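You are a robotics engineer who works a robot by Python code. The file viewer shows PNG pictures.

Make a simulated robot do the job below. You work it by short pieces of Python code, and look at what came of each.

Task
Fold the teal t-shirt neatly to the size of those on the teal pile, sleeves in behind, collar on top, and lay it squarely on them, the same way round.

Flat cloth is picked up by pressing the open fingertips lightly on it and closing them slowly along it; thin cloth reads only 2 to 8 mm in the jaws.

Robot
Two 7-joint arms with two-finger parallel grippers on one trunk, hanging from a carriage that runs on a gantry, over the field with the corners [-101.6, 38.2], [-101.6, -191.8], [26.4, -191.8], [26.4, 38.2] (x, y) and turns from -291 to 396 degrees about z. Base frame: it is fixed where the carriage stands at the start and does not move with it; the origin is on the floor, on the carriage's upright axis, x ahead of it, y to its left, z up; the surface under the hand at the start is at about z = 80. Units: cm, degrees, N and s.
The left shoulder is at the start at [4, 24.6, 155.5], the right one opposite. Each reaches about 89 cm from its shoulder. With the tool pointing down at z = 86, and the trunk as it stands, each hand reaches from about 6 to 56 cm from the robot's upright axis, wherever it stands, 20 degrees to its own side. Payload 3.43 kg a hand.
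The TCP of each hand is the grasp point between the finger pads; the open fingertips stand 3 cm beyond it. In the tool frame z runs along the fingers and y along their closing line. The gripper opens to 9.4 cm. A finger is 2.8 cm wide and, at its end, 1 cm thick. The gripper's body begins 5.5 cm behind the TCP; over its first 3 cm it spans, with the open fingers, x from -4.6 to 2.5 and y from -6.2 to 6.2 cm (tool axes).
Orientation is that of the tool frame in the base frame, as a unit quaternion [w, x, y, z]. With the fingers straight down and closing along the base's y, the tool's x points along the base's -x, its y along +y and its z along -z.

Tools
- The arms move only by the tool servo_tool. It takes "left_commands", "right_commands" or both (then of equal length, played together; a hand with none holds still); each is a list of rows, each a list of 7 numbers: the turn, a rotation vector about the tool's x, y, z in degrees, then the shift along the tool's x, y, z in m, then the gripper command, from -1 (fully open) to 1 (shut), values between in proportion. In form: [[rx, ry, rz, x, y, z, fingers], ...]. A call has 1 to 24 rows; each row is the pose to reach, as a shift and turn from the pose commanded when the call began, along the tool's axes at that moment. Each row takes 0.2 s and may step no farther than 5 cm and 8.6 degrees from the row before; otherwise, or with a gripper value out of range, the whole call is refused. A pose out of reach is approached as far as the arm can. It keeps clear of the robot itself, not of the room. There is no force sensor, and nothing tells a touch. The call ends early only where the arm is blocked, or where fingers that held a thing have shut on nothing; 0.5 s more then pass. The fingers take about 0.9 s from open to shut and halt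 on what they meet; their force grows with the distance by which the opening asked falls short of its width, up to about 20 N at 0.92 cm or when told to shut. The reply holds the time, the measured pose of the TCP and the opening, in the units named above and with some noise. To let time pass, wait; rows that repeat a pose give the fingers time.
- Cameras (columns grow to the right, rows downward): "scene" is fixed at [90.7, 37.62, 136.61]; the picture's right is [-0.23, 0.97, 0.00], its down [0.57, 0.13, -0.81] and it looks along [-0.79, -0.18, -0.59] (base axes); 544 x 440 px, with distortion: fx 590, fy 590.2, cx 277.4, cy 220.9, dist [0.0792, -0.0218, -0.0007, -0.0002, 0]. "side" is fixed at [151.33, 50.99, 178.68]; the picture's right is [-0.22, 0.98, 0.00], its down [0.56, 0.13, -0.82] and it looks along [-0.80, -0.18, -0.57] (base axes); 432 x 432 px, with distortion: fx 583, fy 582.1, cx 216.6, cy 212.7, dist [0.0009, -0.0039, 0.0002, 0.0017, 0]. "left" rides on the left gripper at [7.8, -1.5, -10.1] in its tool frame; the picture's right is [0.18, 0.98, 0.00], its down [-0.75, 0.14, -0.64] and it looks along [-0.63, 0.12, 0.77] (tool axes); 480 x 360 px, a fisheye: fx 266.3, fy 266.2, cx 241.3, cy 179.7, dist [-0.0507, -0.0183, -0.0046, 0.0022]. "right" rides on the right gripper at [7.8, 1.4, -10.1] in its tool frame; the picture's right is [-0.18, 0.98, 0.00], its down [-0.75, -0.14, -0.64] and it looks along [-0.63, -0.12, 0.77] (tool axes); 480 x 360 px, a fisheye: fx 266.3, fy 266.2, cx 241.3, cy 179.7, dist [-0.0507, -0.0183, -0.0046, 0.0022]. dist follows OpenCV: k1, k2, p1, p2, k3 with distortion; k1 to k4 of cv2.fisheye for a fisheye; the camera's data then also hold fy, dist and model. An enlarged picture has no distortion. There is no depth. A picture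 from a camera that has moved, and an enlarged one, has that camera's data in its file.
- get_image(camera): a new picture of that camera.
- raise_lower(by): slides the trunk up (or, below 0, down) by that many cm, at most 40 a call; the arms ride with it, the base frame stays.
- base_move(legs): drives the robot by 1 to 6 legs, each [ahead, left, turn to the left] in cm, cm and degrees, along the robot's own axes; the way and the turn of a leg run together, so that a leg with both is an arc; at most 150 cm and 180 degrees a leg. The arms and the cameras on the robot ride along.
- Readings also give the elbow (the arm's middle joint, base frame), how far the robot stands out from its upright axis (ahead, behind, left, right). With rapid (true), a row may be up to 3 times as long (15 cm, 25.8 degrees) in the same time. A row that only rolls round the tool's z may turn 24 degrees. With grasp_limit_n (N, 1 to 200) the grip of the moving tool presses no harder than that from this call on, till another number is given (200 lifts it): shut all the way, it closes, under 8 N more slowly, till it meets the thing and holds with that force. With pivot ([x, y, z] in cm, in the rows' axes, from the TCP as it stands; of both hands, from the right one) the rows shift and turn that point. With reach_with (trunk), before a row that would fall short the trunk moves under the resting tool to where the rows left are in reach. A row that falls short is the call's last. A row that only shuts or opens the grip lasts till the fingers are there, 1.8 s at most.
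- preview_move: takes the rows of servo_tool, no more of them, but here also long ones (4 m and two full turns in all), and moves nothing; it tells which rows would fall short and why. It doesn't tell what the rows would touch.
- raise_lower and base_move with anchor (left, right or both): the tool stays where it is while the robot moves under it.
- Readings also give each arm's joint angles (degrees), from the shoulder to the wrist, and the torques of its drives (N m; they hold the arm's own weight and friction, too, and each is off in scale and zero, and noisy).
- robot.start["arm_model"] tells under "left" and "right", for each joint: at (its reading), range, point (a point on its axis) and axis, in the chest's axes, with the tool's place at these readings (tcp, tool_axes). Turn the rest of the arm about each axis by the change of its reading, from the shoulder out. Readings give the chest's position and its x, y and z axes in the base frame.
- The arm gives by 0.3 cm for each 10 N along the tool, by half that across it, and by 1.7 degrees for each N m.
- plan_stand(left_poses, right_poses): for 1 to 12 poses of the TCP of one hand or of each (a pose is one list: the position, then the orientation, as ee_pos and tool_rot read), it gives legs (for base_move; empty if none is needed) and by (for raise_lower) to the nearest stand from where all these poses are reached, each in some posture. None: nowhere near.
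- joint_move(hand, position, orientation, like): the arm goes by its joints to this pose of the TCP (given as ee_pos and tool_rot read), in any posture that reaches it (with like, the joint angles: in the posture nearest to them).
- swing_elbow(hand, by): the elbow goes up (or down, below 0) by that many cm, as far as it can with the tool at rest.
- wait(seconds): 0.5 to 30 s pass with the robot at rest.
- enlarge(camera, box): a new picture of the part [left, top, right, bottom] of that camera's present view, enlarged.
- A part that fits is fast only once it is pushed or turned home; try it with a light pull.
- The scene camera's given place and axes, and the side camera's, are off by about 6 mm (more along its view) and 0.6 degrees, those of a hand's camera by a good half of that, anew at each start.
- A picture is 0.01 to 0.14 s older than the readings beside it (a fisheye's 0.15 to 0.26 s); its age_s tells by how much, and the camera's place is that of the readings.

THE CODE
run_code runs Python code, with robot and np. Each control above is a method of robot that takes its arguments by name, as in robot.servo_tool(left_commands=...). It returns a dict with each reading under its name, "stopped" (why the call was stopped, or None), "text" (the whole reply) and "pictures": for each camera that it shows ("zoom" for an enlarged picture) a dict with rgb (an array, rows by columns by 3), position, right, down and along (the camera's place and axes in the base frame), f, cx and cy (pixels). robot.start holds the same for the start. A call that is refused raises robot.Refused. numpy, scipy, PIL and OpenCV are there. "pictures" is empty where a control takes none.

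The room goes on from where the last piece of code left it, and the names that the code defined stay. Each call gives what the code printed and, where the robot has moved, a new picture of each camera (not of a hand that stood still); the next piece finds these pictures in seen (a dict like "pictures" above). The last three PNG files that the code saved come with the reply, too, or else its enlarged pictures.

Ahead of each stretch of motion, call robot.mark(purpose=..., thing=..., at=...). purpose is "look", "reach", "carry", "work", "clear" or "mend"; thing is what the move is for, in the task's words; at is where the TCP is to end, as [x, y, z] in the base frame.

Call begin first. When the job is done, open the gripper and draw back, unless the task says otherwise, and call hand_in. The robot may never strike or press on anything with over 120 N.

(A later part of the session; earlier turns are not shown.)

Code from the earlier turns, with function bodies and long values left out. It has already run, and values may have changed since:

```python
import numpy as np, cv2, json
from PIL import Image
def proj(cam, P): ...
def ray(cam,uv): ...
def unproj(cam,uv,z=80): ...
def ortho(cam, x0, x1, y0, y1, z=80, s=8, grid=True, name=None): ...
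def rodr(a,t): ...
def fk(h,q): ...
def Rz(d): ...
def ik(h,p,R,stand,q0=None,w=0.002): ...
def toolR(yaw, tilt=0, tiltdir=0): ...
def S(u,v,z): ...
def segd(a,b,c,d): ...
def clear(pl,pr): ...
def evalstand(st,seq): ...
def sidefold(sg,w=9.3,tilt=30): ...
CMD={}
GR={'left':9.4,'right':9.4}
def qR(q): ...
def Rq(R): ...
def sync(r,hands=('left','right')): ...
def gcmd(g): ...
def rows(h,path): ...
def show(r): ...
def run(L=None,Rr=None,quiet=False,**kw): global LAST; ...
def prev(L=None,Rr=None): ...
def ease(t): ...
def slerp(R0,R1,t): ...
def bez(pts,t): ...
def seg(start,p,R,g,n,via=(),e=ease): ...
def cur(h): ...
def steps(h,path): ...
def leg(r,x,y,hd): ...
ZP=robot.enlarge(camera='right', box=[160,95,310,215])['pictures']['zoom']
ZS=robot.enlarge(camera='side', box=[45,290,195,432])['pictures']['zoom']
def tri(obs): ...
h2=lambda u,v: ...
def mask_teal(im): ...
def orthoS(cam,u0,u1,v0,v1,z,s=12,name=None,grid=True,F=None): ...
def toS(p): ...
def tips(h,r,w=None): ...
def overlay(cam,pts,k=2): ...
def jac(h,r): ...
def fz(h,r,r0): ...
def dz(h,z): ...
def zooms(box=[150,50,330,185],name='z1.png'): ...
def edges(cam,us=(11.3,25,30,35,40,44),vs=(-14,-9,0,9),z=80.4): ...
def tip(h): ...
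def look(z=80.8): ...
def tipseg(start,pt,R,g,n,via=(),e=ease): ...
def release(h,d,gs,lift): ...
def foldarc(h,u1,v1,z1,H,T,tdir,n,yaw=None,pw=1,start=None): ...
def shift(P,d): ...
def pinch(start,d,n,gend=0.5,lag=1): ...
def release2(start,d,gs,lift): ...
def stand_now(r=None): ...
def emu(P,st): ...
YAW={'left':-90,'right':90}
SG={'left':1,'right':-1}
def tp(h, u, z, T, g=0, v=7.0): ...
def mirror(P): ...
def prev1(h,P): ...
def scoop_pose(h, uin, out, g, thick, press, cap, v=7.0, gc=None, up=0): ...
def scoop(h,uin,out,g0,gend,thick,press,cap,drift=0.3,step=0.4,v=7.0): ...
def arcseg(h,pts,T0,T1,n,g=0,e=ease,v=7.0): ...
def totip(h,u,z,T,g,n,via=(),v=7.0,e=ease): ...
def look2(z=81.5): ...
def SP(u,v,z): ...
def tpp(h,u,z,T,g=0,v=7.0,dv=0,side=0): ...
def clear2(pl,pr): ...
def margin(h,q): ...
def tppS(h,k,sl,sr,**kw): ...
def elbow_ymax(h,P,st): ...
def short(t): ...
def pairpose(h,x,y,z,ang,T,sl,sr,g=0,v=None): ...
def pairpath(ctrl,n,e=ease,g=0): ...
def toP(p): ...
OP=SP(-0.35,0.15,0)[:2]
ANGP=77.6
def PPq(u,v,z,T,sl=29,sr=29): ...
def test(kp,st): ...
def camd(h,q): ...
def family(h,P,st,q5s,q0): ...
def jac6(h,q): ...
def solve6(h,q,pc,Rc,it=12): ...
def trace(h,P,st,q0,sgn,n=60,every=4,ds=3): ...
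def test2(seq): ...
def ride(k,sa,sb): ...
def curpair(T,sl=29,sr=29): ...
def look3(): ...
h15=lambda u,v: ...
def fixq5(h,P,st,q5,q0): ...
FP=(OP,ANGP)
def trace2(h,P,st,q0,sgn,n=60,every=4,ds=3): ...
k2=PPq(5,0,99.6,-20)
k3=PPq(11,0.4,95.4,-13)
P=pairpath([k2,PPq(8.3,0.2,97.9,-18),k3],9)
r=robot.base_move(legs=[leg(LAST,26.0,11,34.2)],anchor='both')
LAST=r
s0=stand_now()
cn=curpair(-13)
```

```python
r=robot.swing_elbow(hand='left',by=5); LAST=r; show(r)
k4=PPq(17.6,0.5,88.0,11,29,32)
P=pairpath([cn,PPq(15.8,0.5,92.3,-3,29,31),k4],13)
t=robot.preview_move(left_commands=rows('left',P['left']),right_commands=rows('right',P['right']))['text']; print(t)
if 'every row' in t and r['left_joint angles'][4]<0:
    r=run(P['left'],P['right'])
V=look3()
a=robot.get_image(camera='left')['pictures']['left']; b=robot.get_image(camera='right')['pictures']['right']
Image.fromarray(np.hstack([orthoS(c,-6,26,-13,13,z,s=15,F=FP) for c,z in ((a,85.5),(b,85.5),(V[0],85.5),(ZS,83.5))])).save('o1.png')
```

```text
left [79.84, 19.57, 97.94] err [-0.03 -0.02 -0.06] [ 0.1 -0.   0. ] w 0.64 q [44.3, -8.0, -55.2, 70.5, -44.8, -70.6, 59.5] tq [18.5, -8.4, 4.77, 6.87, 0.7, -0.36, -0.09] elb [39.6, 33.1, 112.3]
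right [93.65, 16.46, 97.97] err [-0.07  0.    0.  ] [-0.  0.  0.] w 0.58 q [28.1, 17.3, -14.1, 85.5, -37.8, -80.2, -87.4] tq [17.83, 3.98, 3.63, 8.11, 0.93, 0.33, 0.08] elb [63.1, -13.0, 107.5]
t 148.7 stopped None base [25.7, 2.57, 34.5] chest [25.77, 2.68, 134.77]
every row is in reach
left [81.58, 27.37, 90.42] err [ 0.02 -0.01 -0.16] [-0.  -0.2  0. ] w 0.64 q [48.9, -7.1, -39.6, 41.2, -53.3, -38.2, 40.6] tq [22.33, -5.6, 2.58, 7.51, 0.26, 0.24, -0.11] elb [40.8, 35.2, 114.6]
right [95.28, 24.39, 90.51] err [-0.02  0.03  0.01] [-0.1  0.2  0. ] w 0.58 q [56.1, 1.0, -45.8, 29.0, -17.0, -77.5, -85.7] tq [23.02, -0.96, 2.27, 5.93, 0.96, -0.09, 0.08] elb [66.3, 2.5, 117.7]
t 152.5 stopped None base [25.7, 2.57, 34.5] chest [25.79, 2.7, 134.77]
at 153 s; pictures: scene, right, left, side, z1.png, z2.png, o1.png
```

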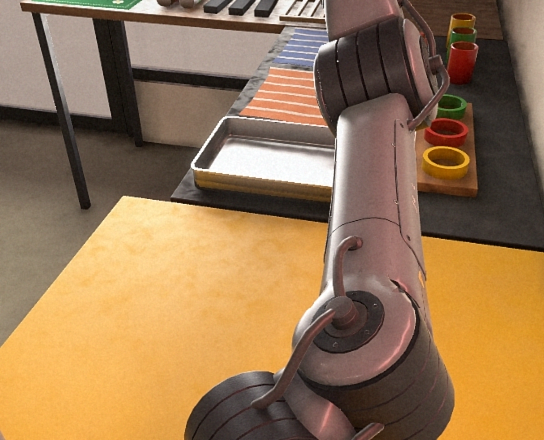

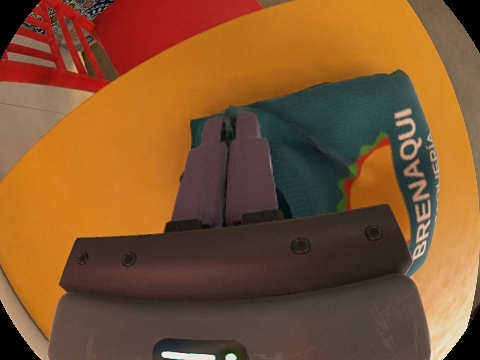

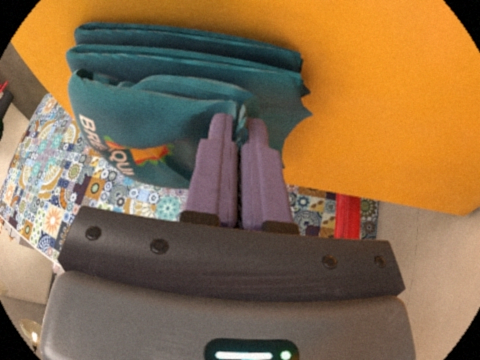

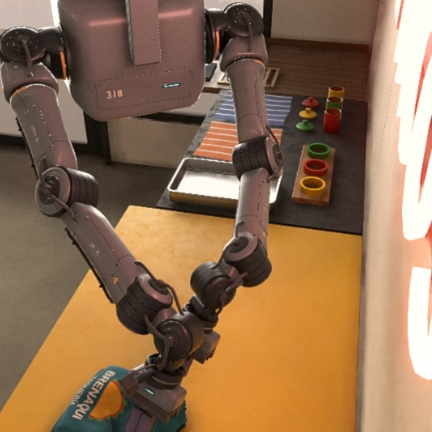

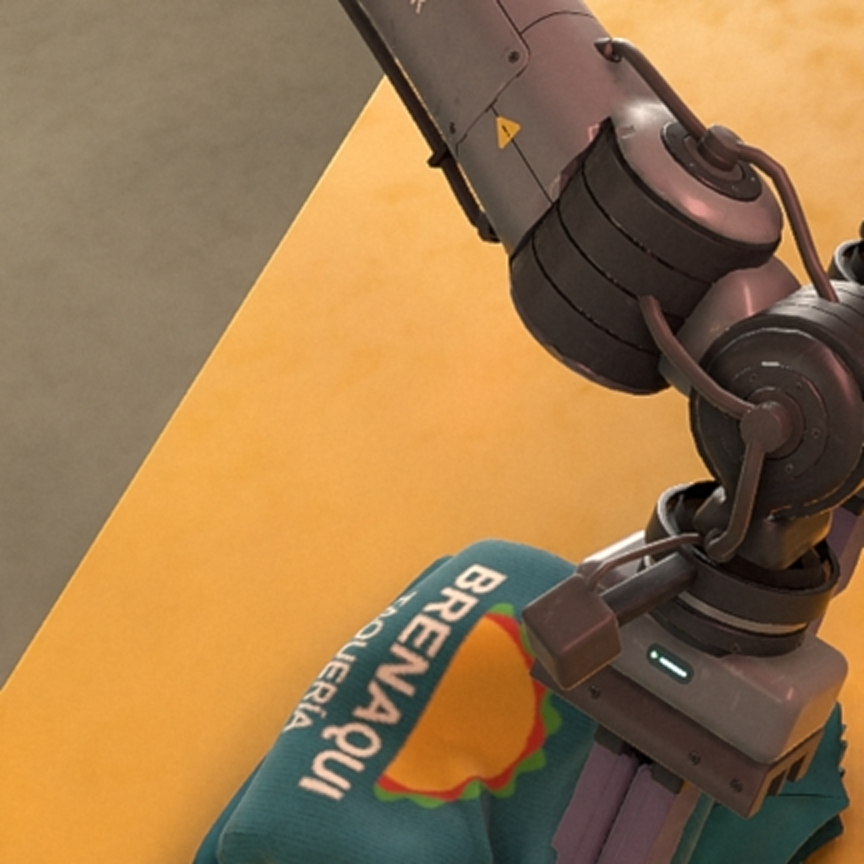

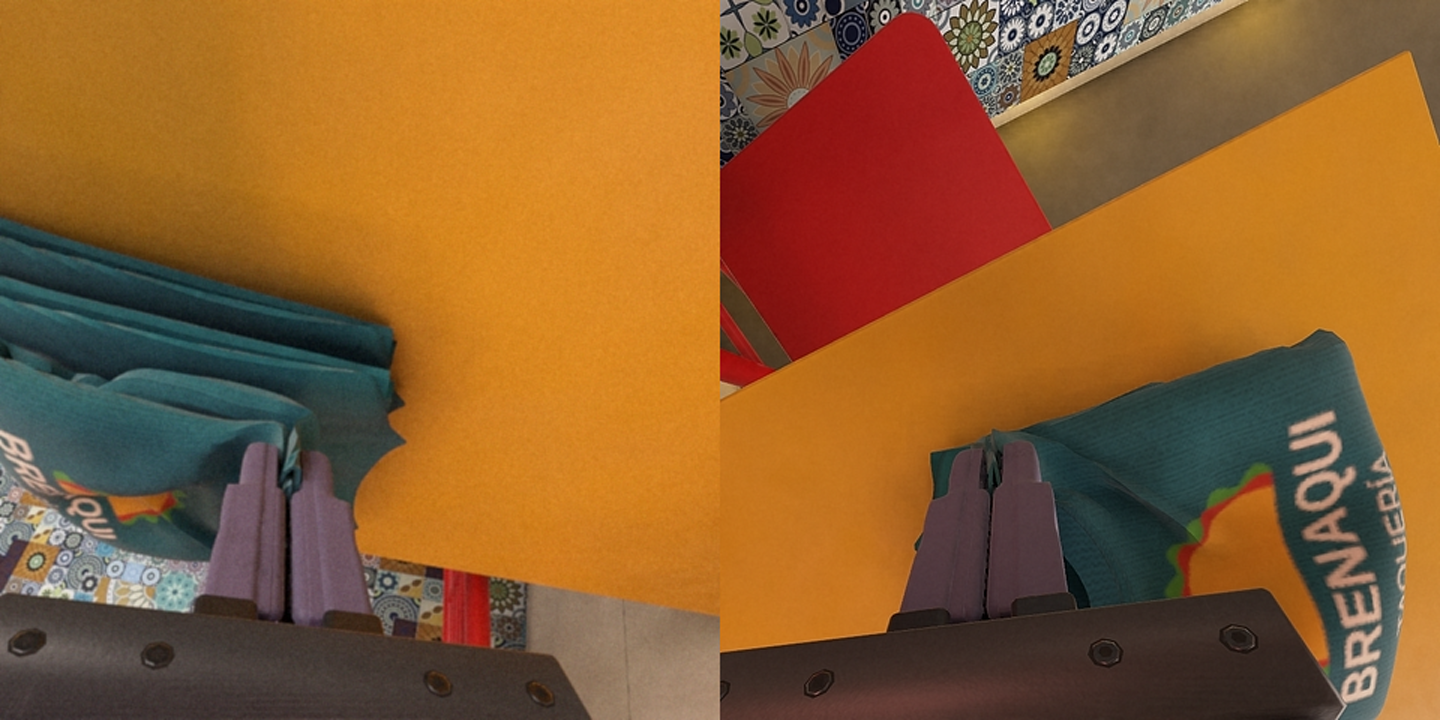

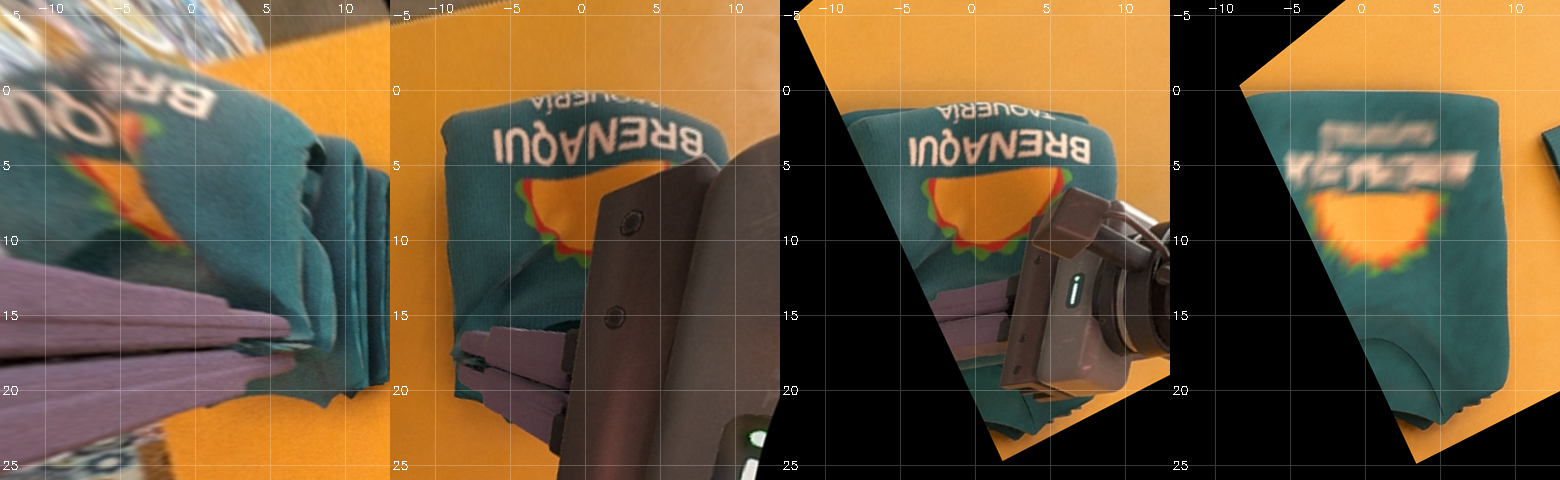

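```python
zl=robot.enlarge(camera='left',box=[55,10,325,200])['pictures']['zoom']
Image.fromarray(cv2.resize(zl['rgb'],None,fx=2.5,fy=2.5,interpolation=cv2.INTER_CUBIC)).save('z2.png')
s_,l_,r_=V
hr=lambda u,v:h15(u-720,v)
for nm,a_,b_ in (('I top',(340,797),(1335,412)),('taco corner',(378,792),(1268,467)),('B',(505,578),(1372,702))):
    p,e=tri([(s_,h2(*a_)),(r_,hr(*b_))]); print(nm,toP(p).round(1),p[2],e)
```

```text
I top [ 7.  -6.2] 89.9 [0.41, 0.41]
taco corner [ 7.4 -4.6] 87.58 [0.07, 0.07]
B [8.2 3.5] 91.45 [0.09, 0.09]
at 153 s; pictures: z2.png
```

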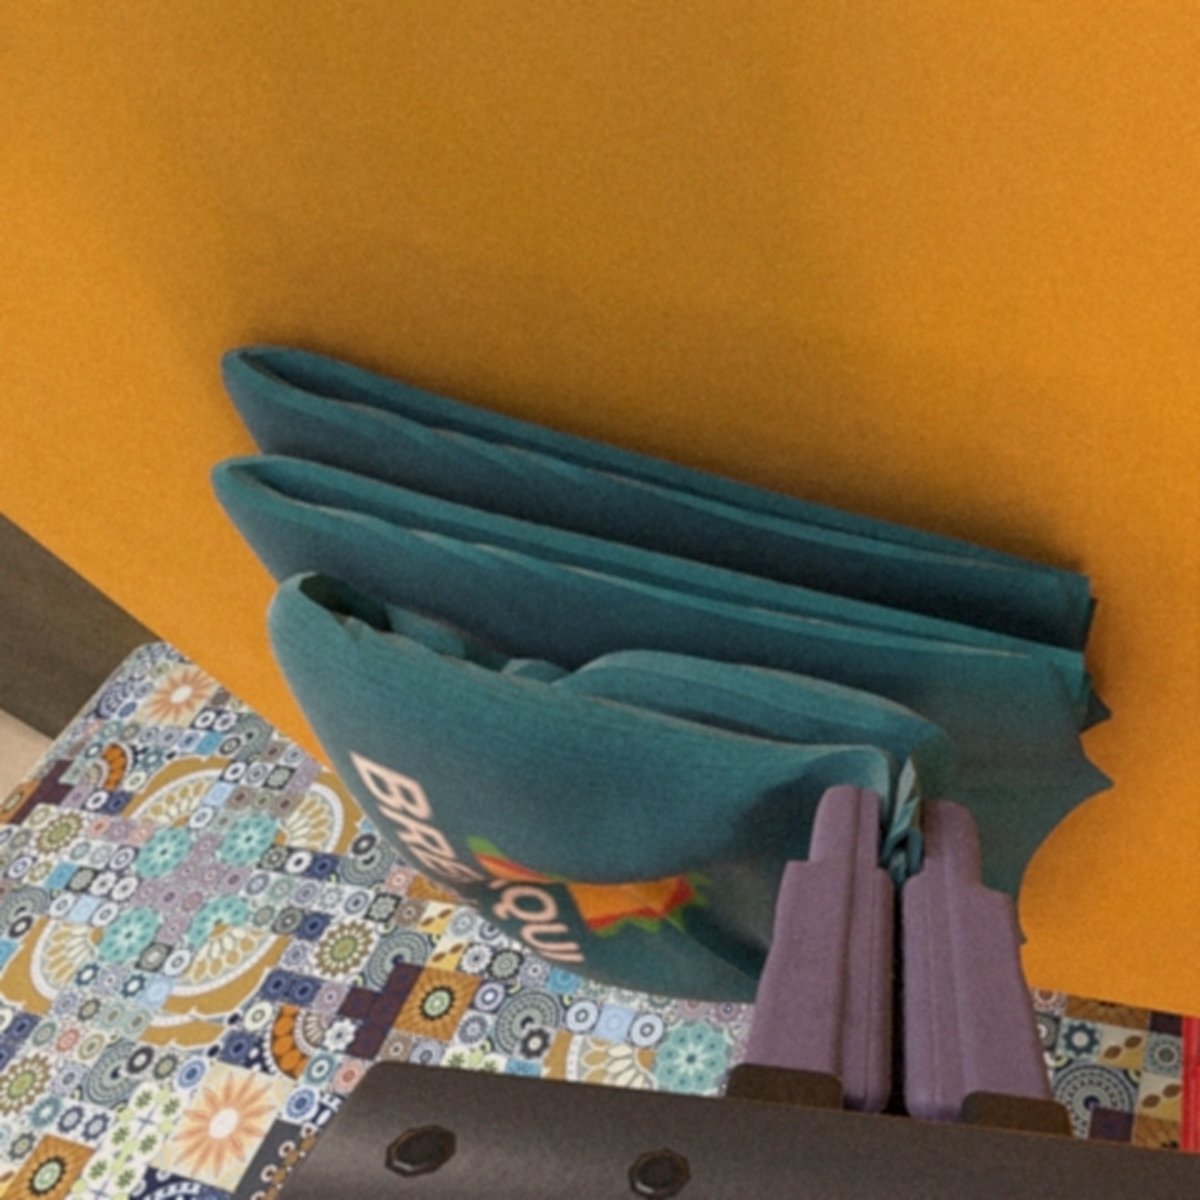

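```python
print(CMD, GR)
Z=look3()
```

```text
{'left': (array([81.55705709, 27.38215823, 90.57565144]), array([[-0.85421682,  0.30113812,  0.42382715],
       [ 0.18781175,  0.93886374, -0.28855089],
       [-0.48480962, -0.16688531, -0.85855048]])), 'right': (array([95.2960598 , 24.36144257, 90.49740119]), array([[ 0.82826507, -0.30954465,  0.46707503],
       [-0.18210589, -0.93701545, -0.29805956],
       [ 0.52991926,  0.16181521, -0.83246706]]))} {'left': 0, 'right': 0}
at 153 s; pictures: z1.png, z2.png
```

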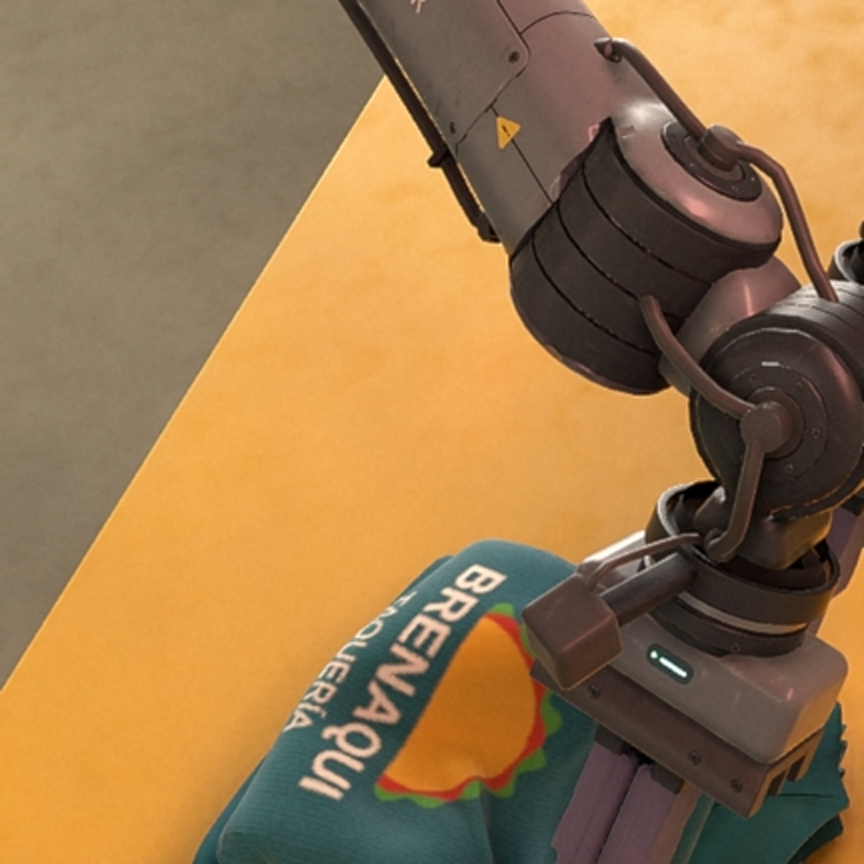

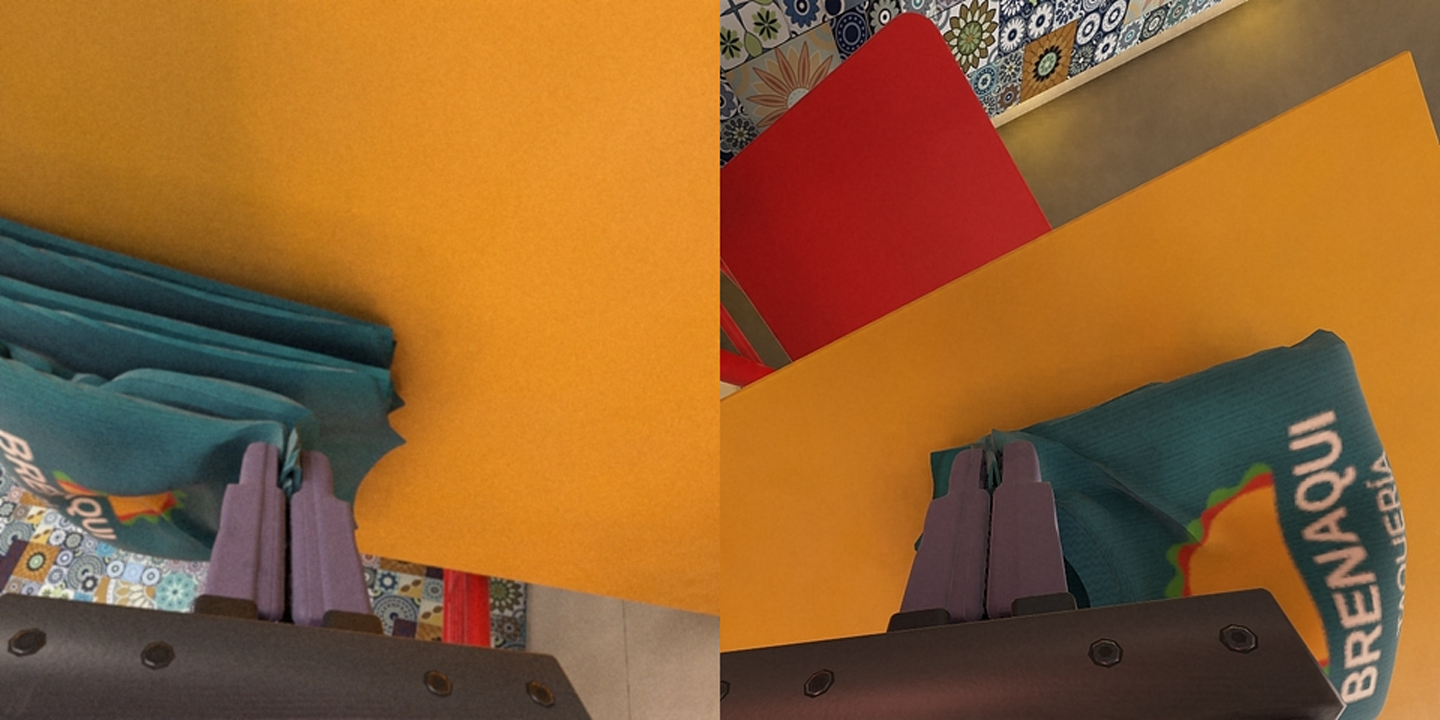

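```python
P={c:robot.get_image(camera=c)['pictures'][c] for c in ['scene','side','left','right']}
Image.fromarray(cv2.resize(P['side']['rgb'],None,fx=2,fy=2,interpolation=cv2.INTER_CUBIC)).save('a.png')
Image.fromarray(cv2.resize(np.hstack([P['left']['rgb'],P['right']['rgb']]),None,fx=1.6,fy=1.6,interpolation=cv2.INTER_CUBIC)).save('b.png')
Image.fromarray(ZP['rgb'] if isinstance(ZP,dict) else ZP).save('c.png')
print(YAW,SG,OP)
```

```text
{'left': -90, 'right': 90} {'left': 1, 'right': -1} [86.47190611  7.69508497]
at 153 s; pictures: a.png, b.png, c.png
```

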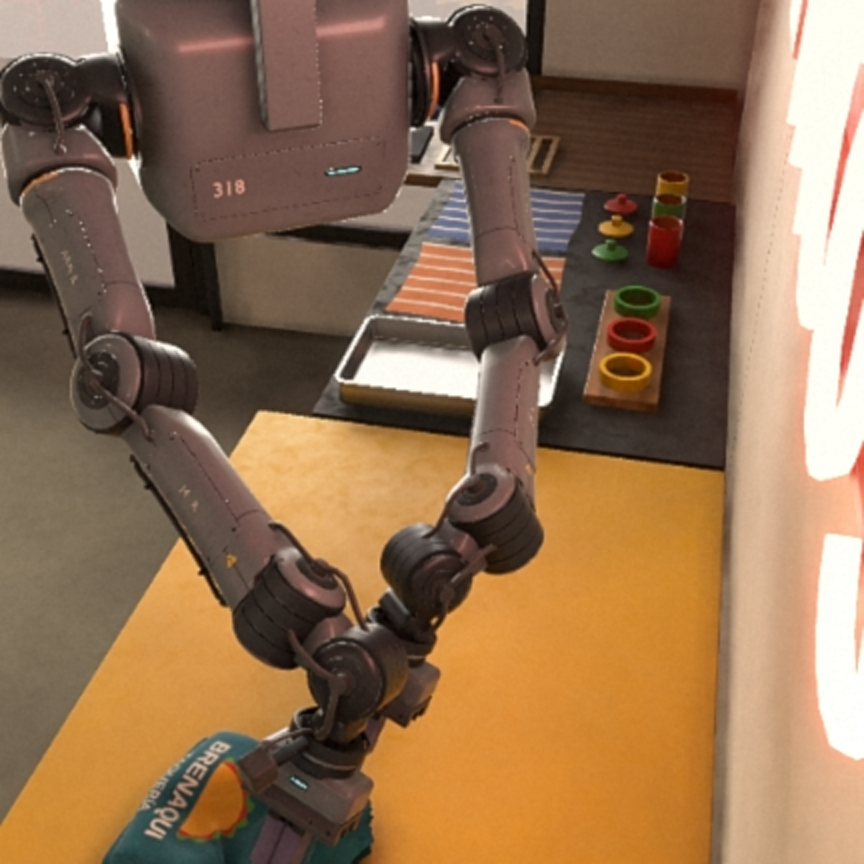

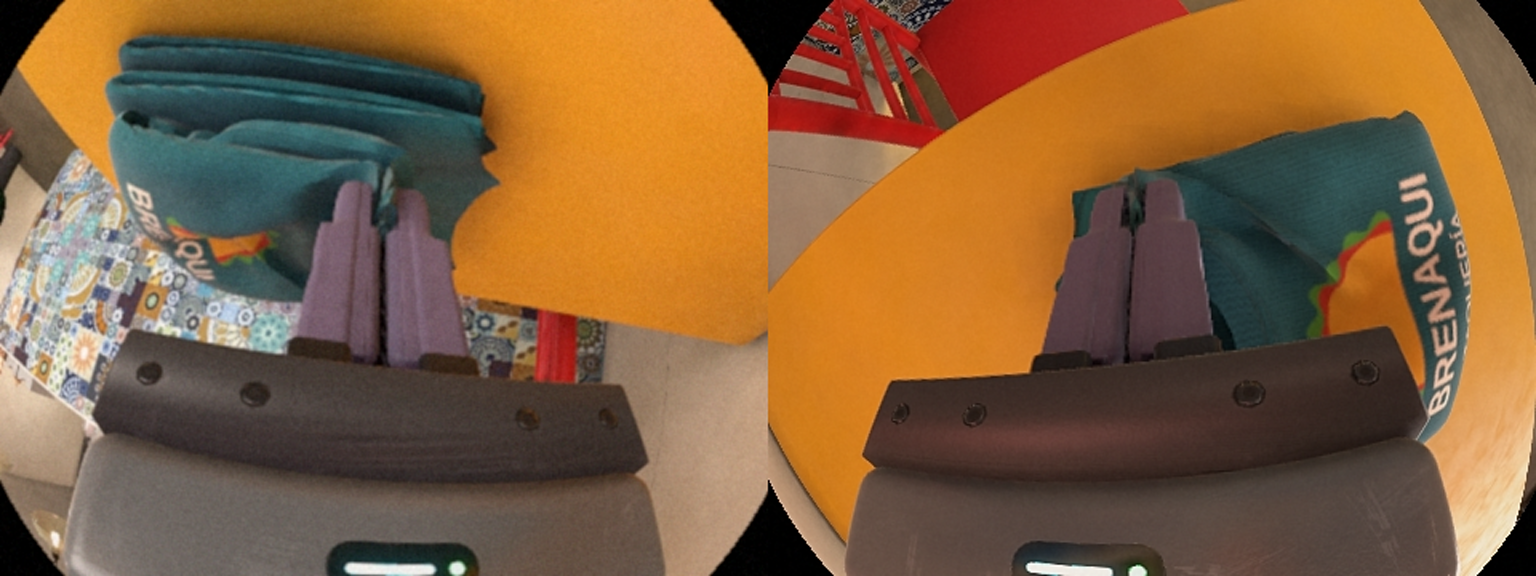

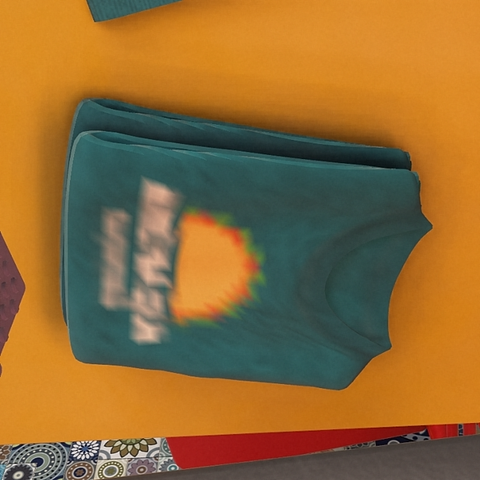

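```python
def orthoV(cam,u0,u1,z0,z1,v,s=36,name=None):
    us=np.arange(u0,u1,1/s); zs=np.arange(z1,z0,-1/s)
    Zg,U=np.meshgrid(zs,us,indexing='ij')
    c,sn=np.cos(np.radians(ANGP)),np.sin(np.radians(ANGP))
    uv=proj(cam,np.stack([(OP[0]+c*U-sn*v).ravel(),(OP[1]+sn*U+c*v).ravel(),Zg.ravel()],1)).astype(np.float32)
    im=cv2.remap(np.ascontiguousarray(cam['rgb']),uv[:,0].reshape(U.shape),uv[:,1].reshape(U.shape),cv2.INTER_CUBIC)
    im=(255*(im/255.)**0.7).astype(np.uint8)
    ov=im.copy()
    for u in range(int(np.ceil(u0/2)*2),int(u1),2): cv2.line(ov,(int((u-u0)*s),0),(int((u-u0)*s),im.shape[0]),(255,255,255),1)
    for z in range(int(np.ceil(z0/2)*2),int(z1),2): cv2.line(ov,(0,int((z1-z)*s)),(im.shape[1],int((z1-z)*s)),(255,255,255),1)
    im=cv2.addWeighted(im,0.8,ov,0.2,0)
    for u in range(int(np.ceil(u0/2)*2),int(u1),2): cv2.putText(im,str(u),(int((u-u0)*s)-8,14),cv2.FONT_HERSHEY_SIMPLEX,0.45,(255,255,255),1)
    for z in range(int(np.ceil(z0/2)*2),int(z1),2): cv2.putText(im,str(z),(2,int((z1-z)*s)+4),cv2.FONT_HERSHEY_SIMPLEX,0.45,(255,255,255),1)
    if name: Image.fromarray(im).save(name)
    return im
zl=robot.enlarge(camera='left',box=[40,0,340,225])['pictures']['zoom']
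zr=robot.enlarge(camera='right',box=[160,30,460,255])['pictures']['zoom']
print(toP(zl['position']),zl['position'],toP(zr['position']),zr['position'])
orthoV(zl,-4,26,78,95,8.9,name='a.png')
Image.fromarray(cv2.resize((255*(zl['rgb']/255.)**0.7).astype(np.uint8),None,fx=2.2,fy=2.2,interpolation=cv2.INTER_CUBIC)).save('b.png')
Image.fromarray(cv2.resize((255*(zr['rgb']/255.)**0.7).astype(np.uint8),None,fx=2.2,fy=2.2,interpolation=cv2.INTER_CUBIC)).save('c.png')
print(LAST['text'])
```

```text
[18.6322744  20.75713021] [70.2  30.35 95.57] [18.69636547 -6.21838448] [ 96.56  24.62 103.3 ]
time: 152.5
left_ee_pos: [81.58, 27.37, 90.42]
left_tool_rot: [0.239, 0.128, 0.955, -0.119]
left_gripper_width: 0.64
left_joint angles: [48.9, -7.1, -39.6, 41.2, -53.3, -38.2, 40.6]
left_joint torques: [22.33, -5.6, 2.58, 7.51, 0.26, 0.24, -0.11]
left_elbow: [40.8, 35.2, 114.6]
right_ee_pos: [95.28, 24.39, 90.51]
right_tool_rot: [0.122, 0.949, -0.129, 0.261]
right_gripper_width: 0.58
right_joint angles: [56.1, 1.0, -45.8, 29.0, -17.0, -77.5, -85.7]
right_joint torques: [23.02, -0.96, 2.27, 5.93, 0.96, -0.09, 0.08]
right_elbow: [66.3, 2.5, 117.7]
left joints allow a turn about the tool's z of: [150.0, -100.0]
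right joints allow a turn about the tool's z of: [80.0, -100.0]
trunk travel left (down, up): [-50.1, 28.0]
robot x, y, heading: [25.7, 2.57, 34.5]
stands out: [74.0, 9.0, 31.0, 32.0]
chest position: [25.79, 2.7, 134.77]
chest axes: [[0.827, 0.5622, 0.0], [-0.5622, 0.827, 0.0], [0.0, 0.0, 1.0]]
at 153 s; pictures: a.png, b.png, c.png
```

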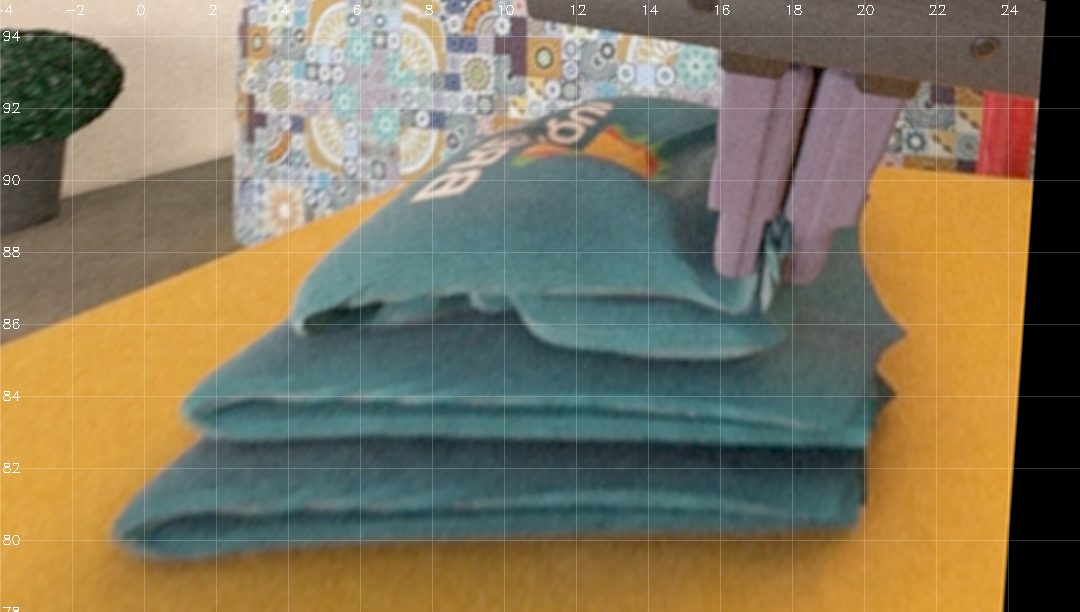

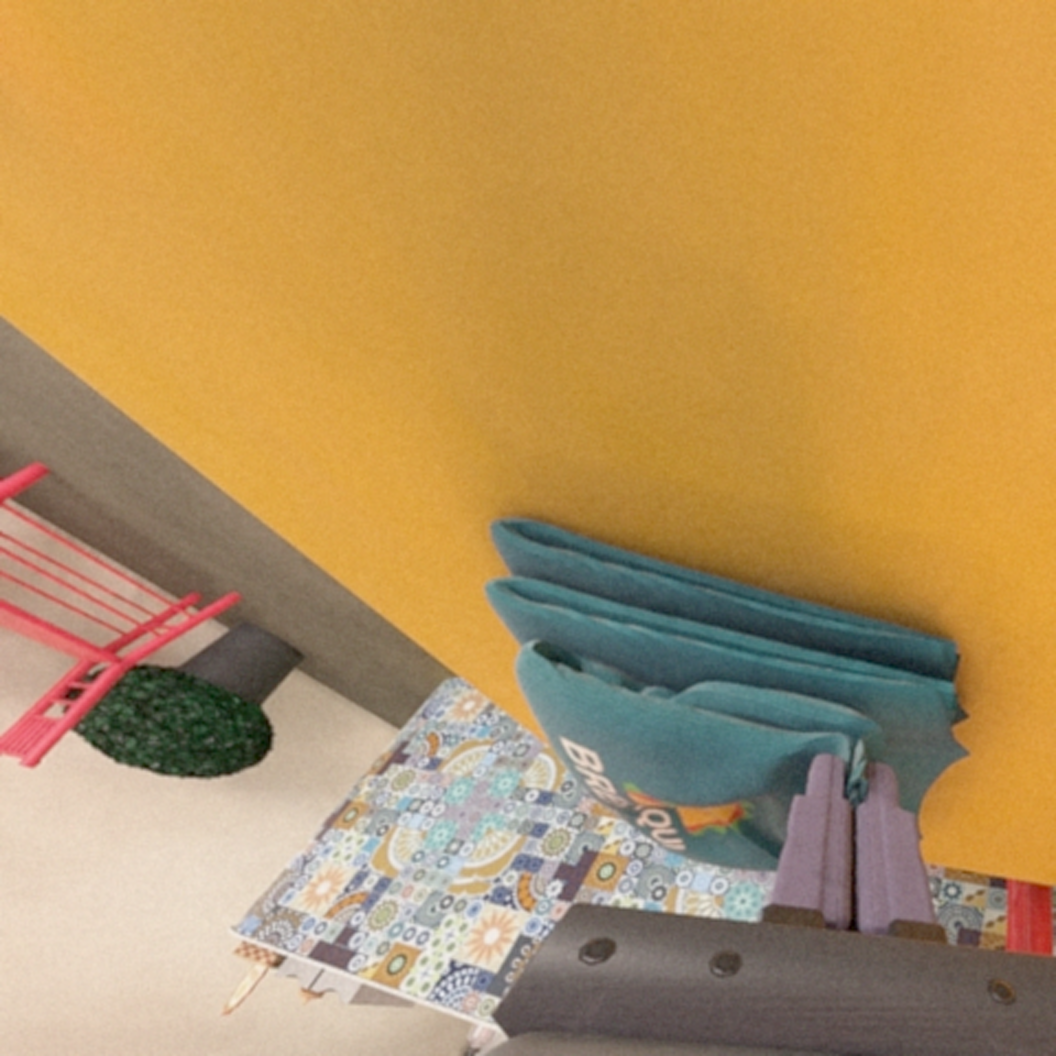

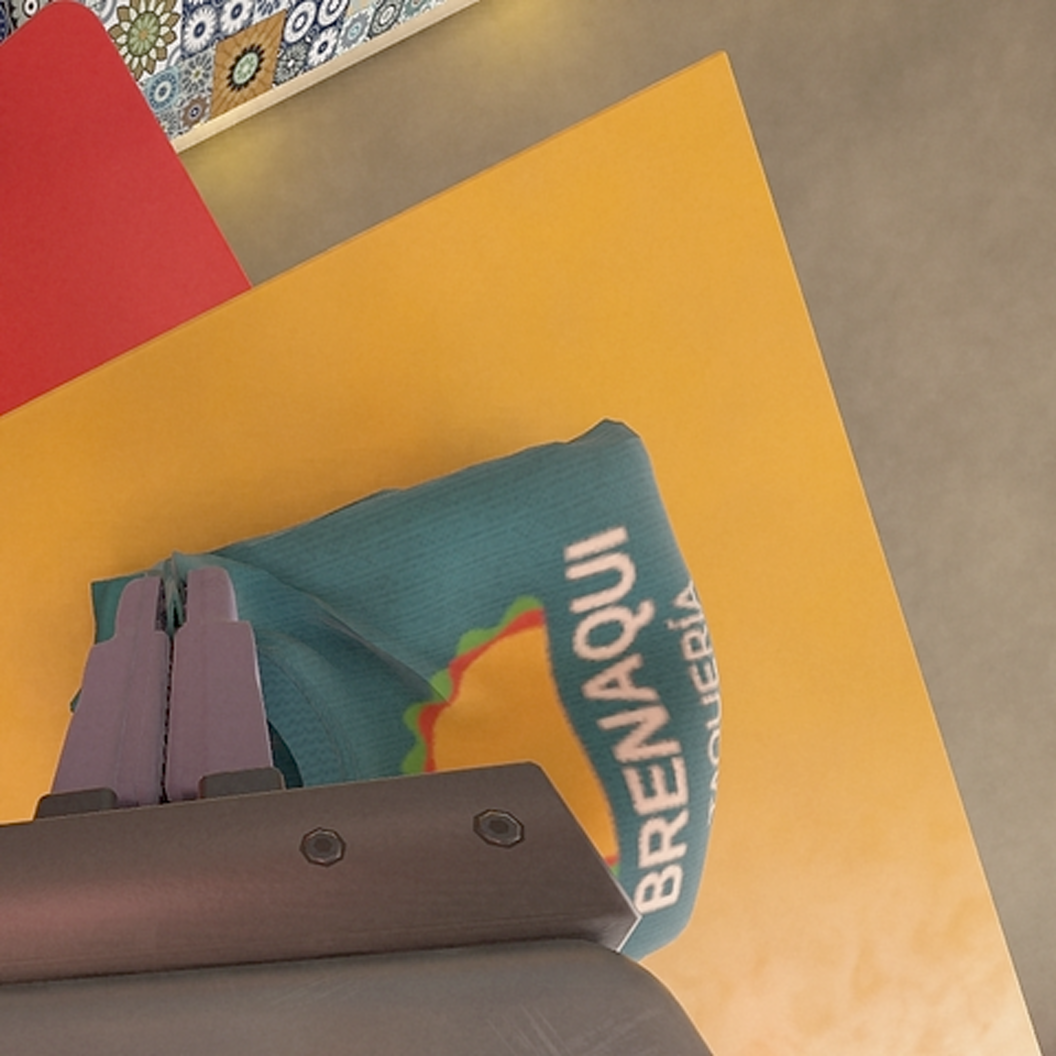

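```python
for uv,z in [((92,580),83.0),((175,555),87.0),((175,555),86.3),((605,421),85.5),((605,421),87),((640,445),86)]:
    p=unproj(zr,np.array(uv)/2.2,z); print(uv,z,np.round(toP(p),2))
for uv,z in [((955,684),83.0),((955,642),81.0),((853,738),86.3),((853,738),85.8),((875,728),84.5),((525,645),84.8),((488,585),82.6),((493,525),80.5)]:
    p=unproj(zl,np.array(uv)/2.2,z); print(uv,z,np.round(toP(p),2))
print(k4)
k5=PPq(17.4,0.5,86.2,10,29,33)
A=pairpath([k4,k5],6)
prev(A['left'],A['right'])
```

```text
(92, 580) 83.0 [[20.57 -9.1 ]]
(175, 555) 87.0 [[17.65 -8.63]]
(175, 555) 86.3 [[17.61 -8.73]]
(605, 421) 85.5 [[ 2.67 -9.55]]
(605, 421) 87 [[ 4.02 -9.27]]
(640, 445) 86 [[ 2.09 -8.45]]
(955, 684) 83.0 [[20.1   9.21]]
(955, 642) 81.0 [[19.72  9.36]]
(853, 738) 86.3 [[16.95  8.76]]
(853, 738) 85.8 [[16.86  8.11]]
(875, 728) 84.5 [[17.5   7.43]]
(525, 645) 84.8 [[2.17 7.26]]
(488, 585) 82.6 [[-0.49  7.76]]
(493, 525) 80.5 [[-0.59  8.96]]
[np.float64(89.76291172930054), np.float64(24.991884729027788), np.float64(88.0), 77.6, 11, 29, 32]
every row is in reach
at 153 s; pictures: scene, side
```

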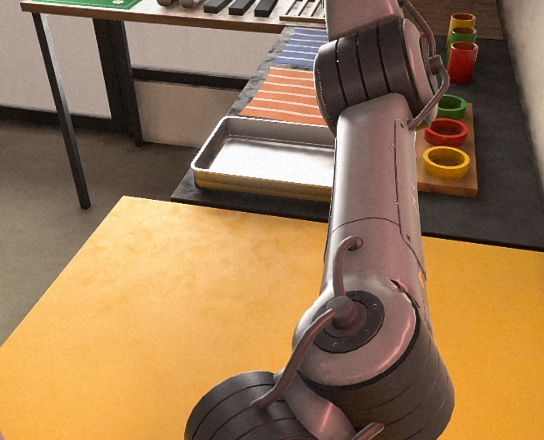

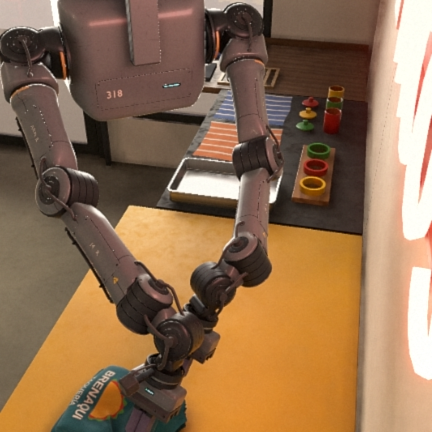

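```python
k5=PPq(17.4,0.5,86.2,10,29,33)
k6=PPq(19.2,0.5,86.4,5,29,33)
A=pairpath([k4,k5],5)
B={h:[] for h in SG}
for f,g in zip([0.0,0.2,0.55,0.85,1.0],[1.2,2.4,3.6,4.5,4.5]):
    k=[a+(b-a)*f for a,b in zip(k5,k6)]
    for h in SG: B[h].append(pairpose(h,*k,g=g))
prev(A['left']+B['left'],A['right']+B['right'])
k7=PPq(24.0,0.5,87.2,-4,29,33)
C=pairpath([k6,k7],5,g=4.5)
prev(A['left']+B['left']+C['left'],A['right']+B['right']+C['right'])
```

```text
every row is in reach
every row is in reach
at 153 s; pictures: scene, side
```

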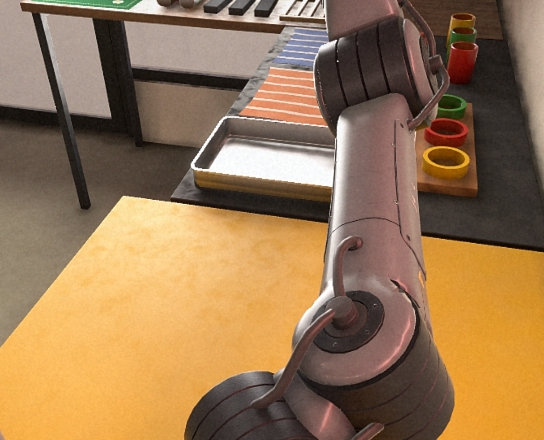

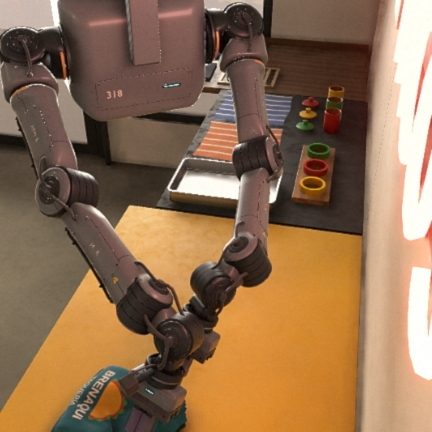

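```python
robot.mark(purpose='carry',thing='folded teal t-shirt onto the teal pile',at=[float(x) for x in A['left'][-1][0]])
r=run(A['left'],A['right'])
zl=robot.enlarge(camera='left',box=[40,0,340,225])['pictures']['zoom']
zr=robot.enlarge(camera='right',box=[160,30,460,255])['pictures']['zoom']
orthoV(zl,-4,26,78,95,8.9,name='a.png')
Image.fromarray(cv2.resize((255*(zr['rgb']/255.)**0.7).astype(np.uint8),None,fx=2,fy=2,interpolation=cv2.INTER_CUBIC)).save('c.png')
```

```text
left [81.58, 27.07, 88.78] err [ 0.08 -0.07 -0.  ] [-0.2  0.2  0. ] w 0.64 q [48.3, -7.8, -41.0, 39.1, -50.2, -37.2, 38.7] tq [20.77, -4.95, 2.3, 7.04, 0.12, 0.09, -0.05] elb [40.8, 34.7, 114.4]
right [95.2, 24.23, 88.81] err [0.01 0.1  0.13] [-0.1  0.1  0.2] w 0.58 q [55.3, 0.8, -48.2, 27.5, -15.3, -74.4, -85.2] tq [21.15, 0.18, 2.25, 5.0, 0.8, -0.14, 0.1] elb [65.9, 2.5, 117.2]
t 154.0 stopped None base [25.7, 2.57, 34.5] chest [25.81, 2.72, 134.77]
at 154 s; pictures: scene, right, left, side, a.png, c.png
```

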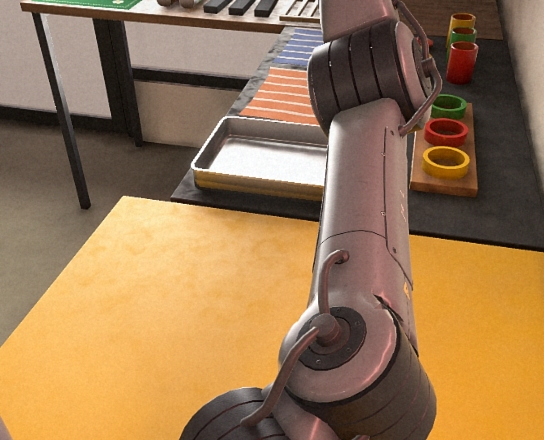

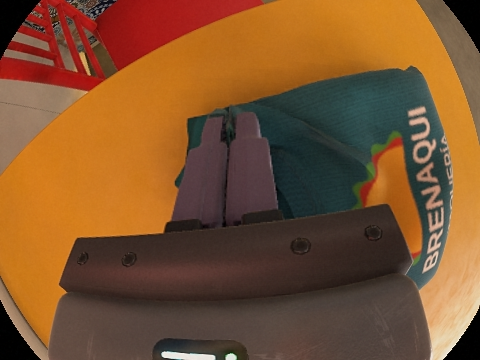

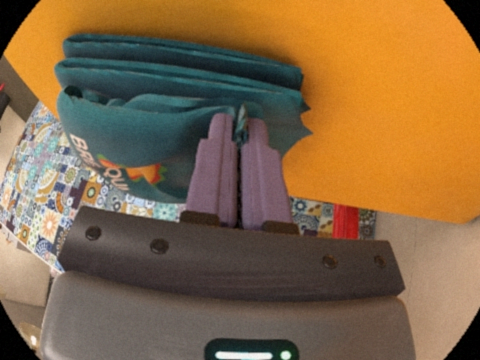

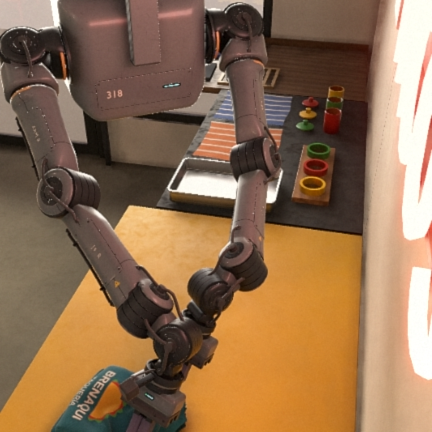

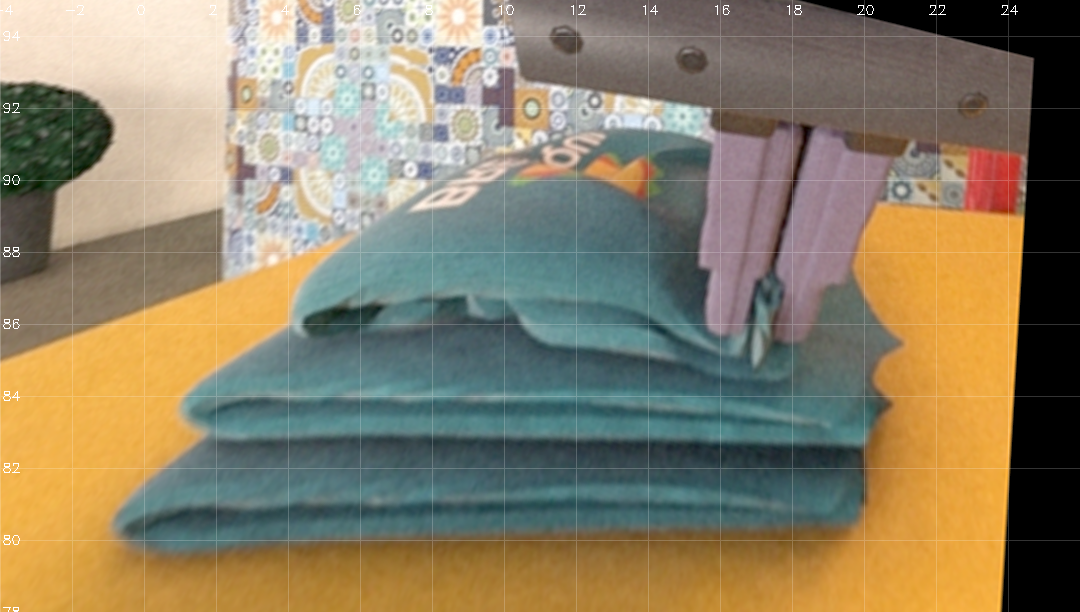

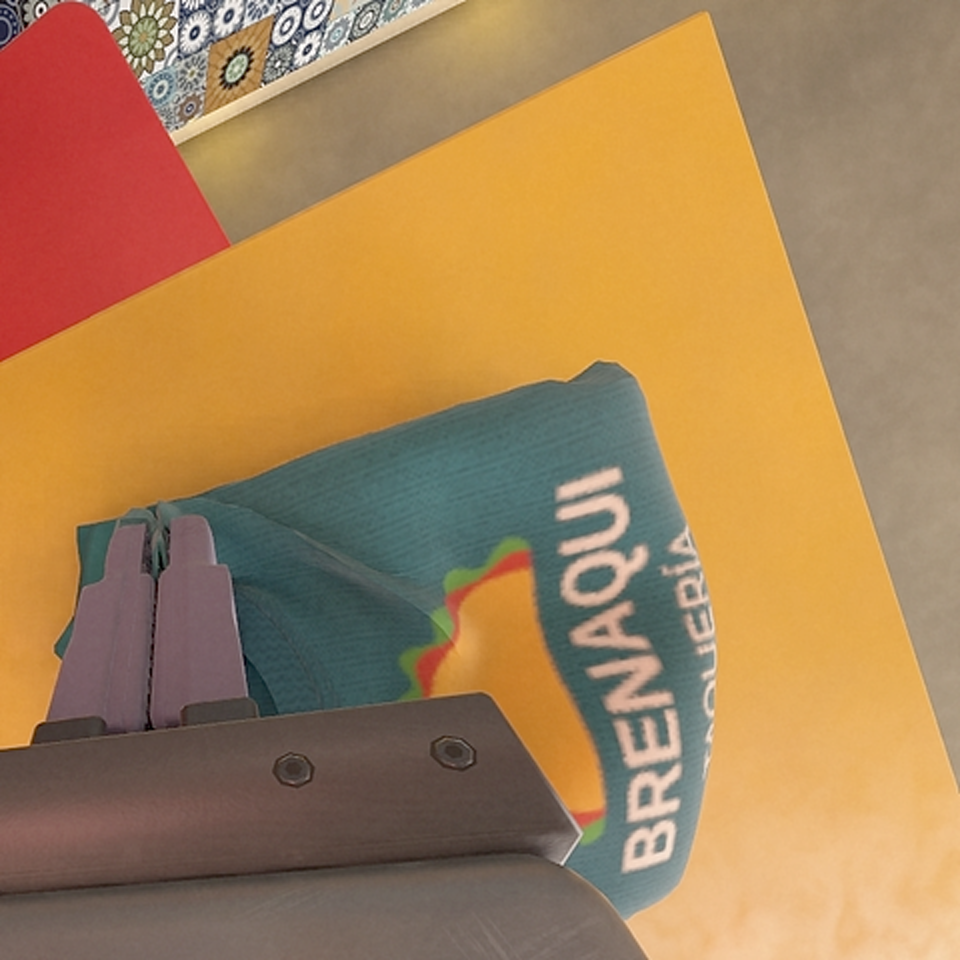

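```python
k6=PPq(19.2,0.5,86.6,5,29,33)
B={h:[] for h in SG}
for f,g in zip([0.0,0.2,0.55,0.85,1.0],[1.2,2.4,3.6,4.5,4.5]):
    k=[a+(b-a)*f for a,b in zip(k5,k6)]
    for h in SG: B[h].append(pairpose(h,*k,g=g))
robot.mark(purpose='clear',thing='folded teal t-shirt on the teal pile',at=[float(x) for x in B['left'][-1][0]])
r=run(B['left'],B['right'])
zl=robot.enlarge(camera='left',box=[40,0,340,225])['pictures']['zoom']
zr=robot.enlarge(camera='right',box=[160,30,460,255])['pictures']['zoom']
orthoV(zl,-4,26,78,95,8.9,name='a.png')
Image.fromarray(cv2.resize((255*(zr['rgb']/255.)**0.7).astype(np.uint8),None,fx=2,fy=2,interpolation=cv2.INTER_CUBIC)).save('c.png')
```

```text
left [81.83, 28.59, 89.15] err [ 0.02 -0.06 -0.06] [-0.1  0.  -0.1] w 4.48 q [47.5, -5.9, -43.4, 43.8, -47.0, -40.5, 39.9] tq [22.24, -6.2, 2.93, 7.12, 0.45, 0.21, -0.06] elb [40.1, 35.4, 113.8]
right [95.52, 25.62, 89.12] err [ 0.01 -0.01  0.01] [-0.1 -0.   0.1] w 4.48 q [54.3, 2.3, -48.2, 31.5, -15.8, -71.4, -84.6] tq [23.2, -2.34, 2.86, 6.02, 0.92, -0.03, 0.06] elb [66.2, 1.6, 116.7]
t 156.4 stopped None base [25.7, 2.57, 34.5] chest [25.79, 2.7, 134.77]
at 157 s; pictures: scene, right, left, side, a.png, c.png
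```

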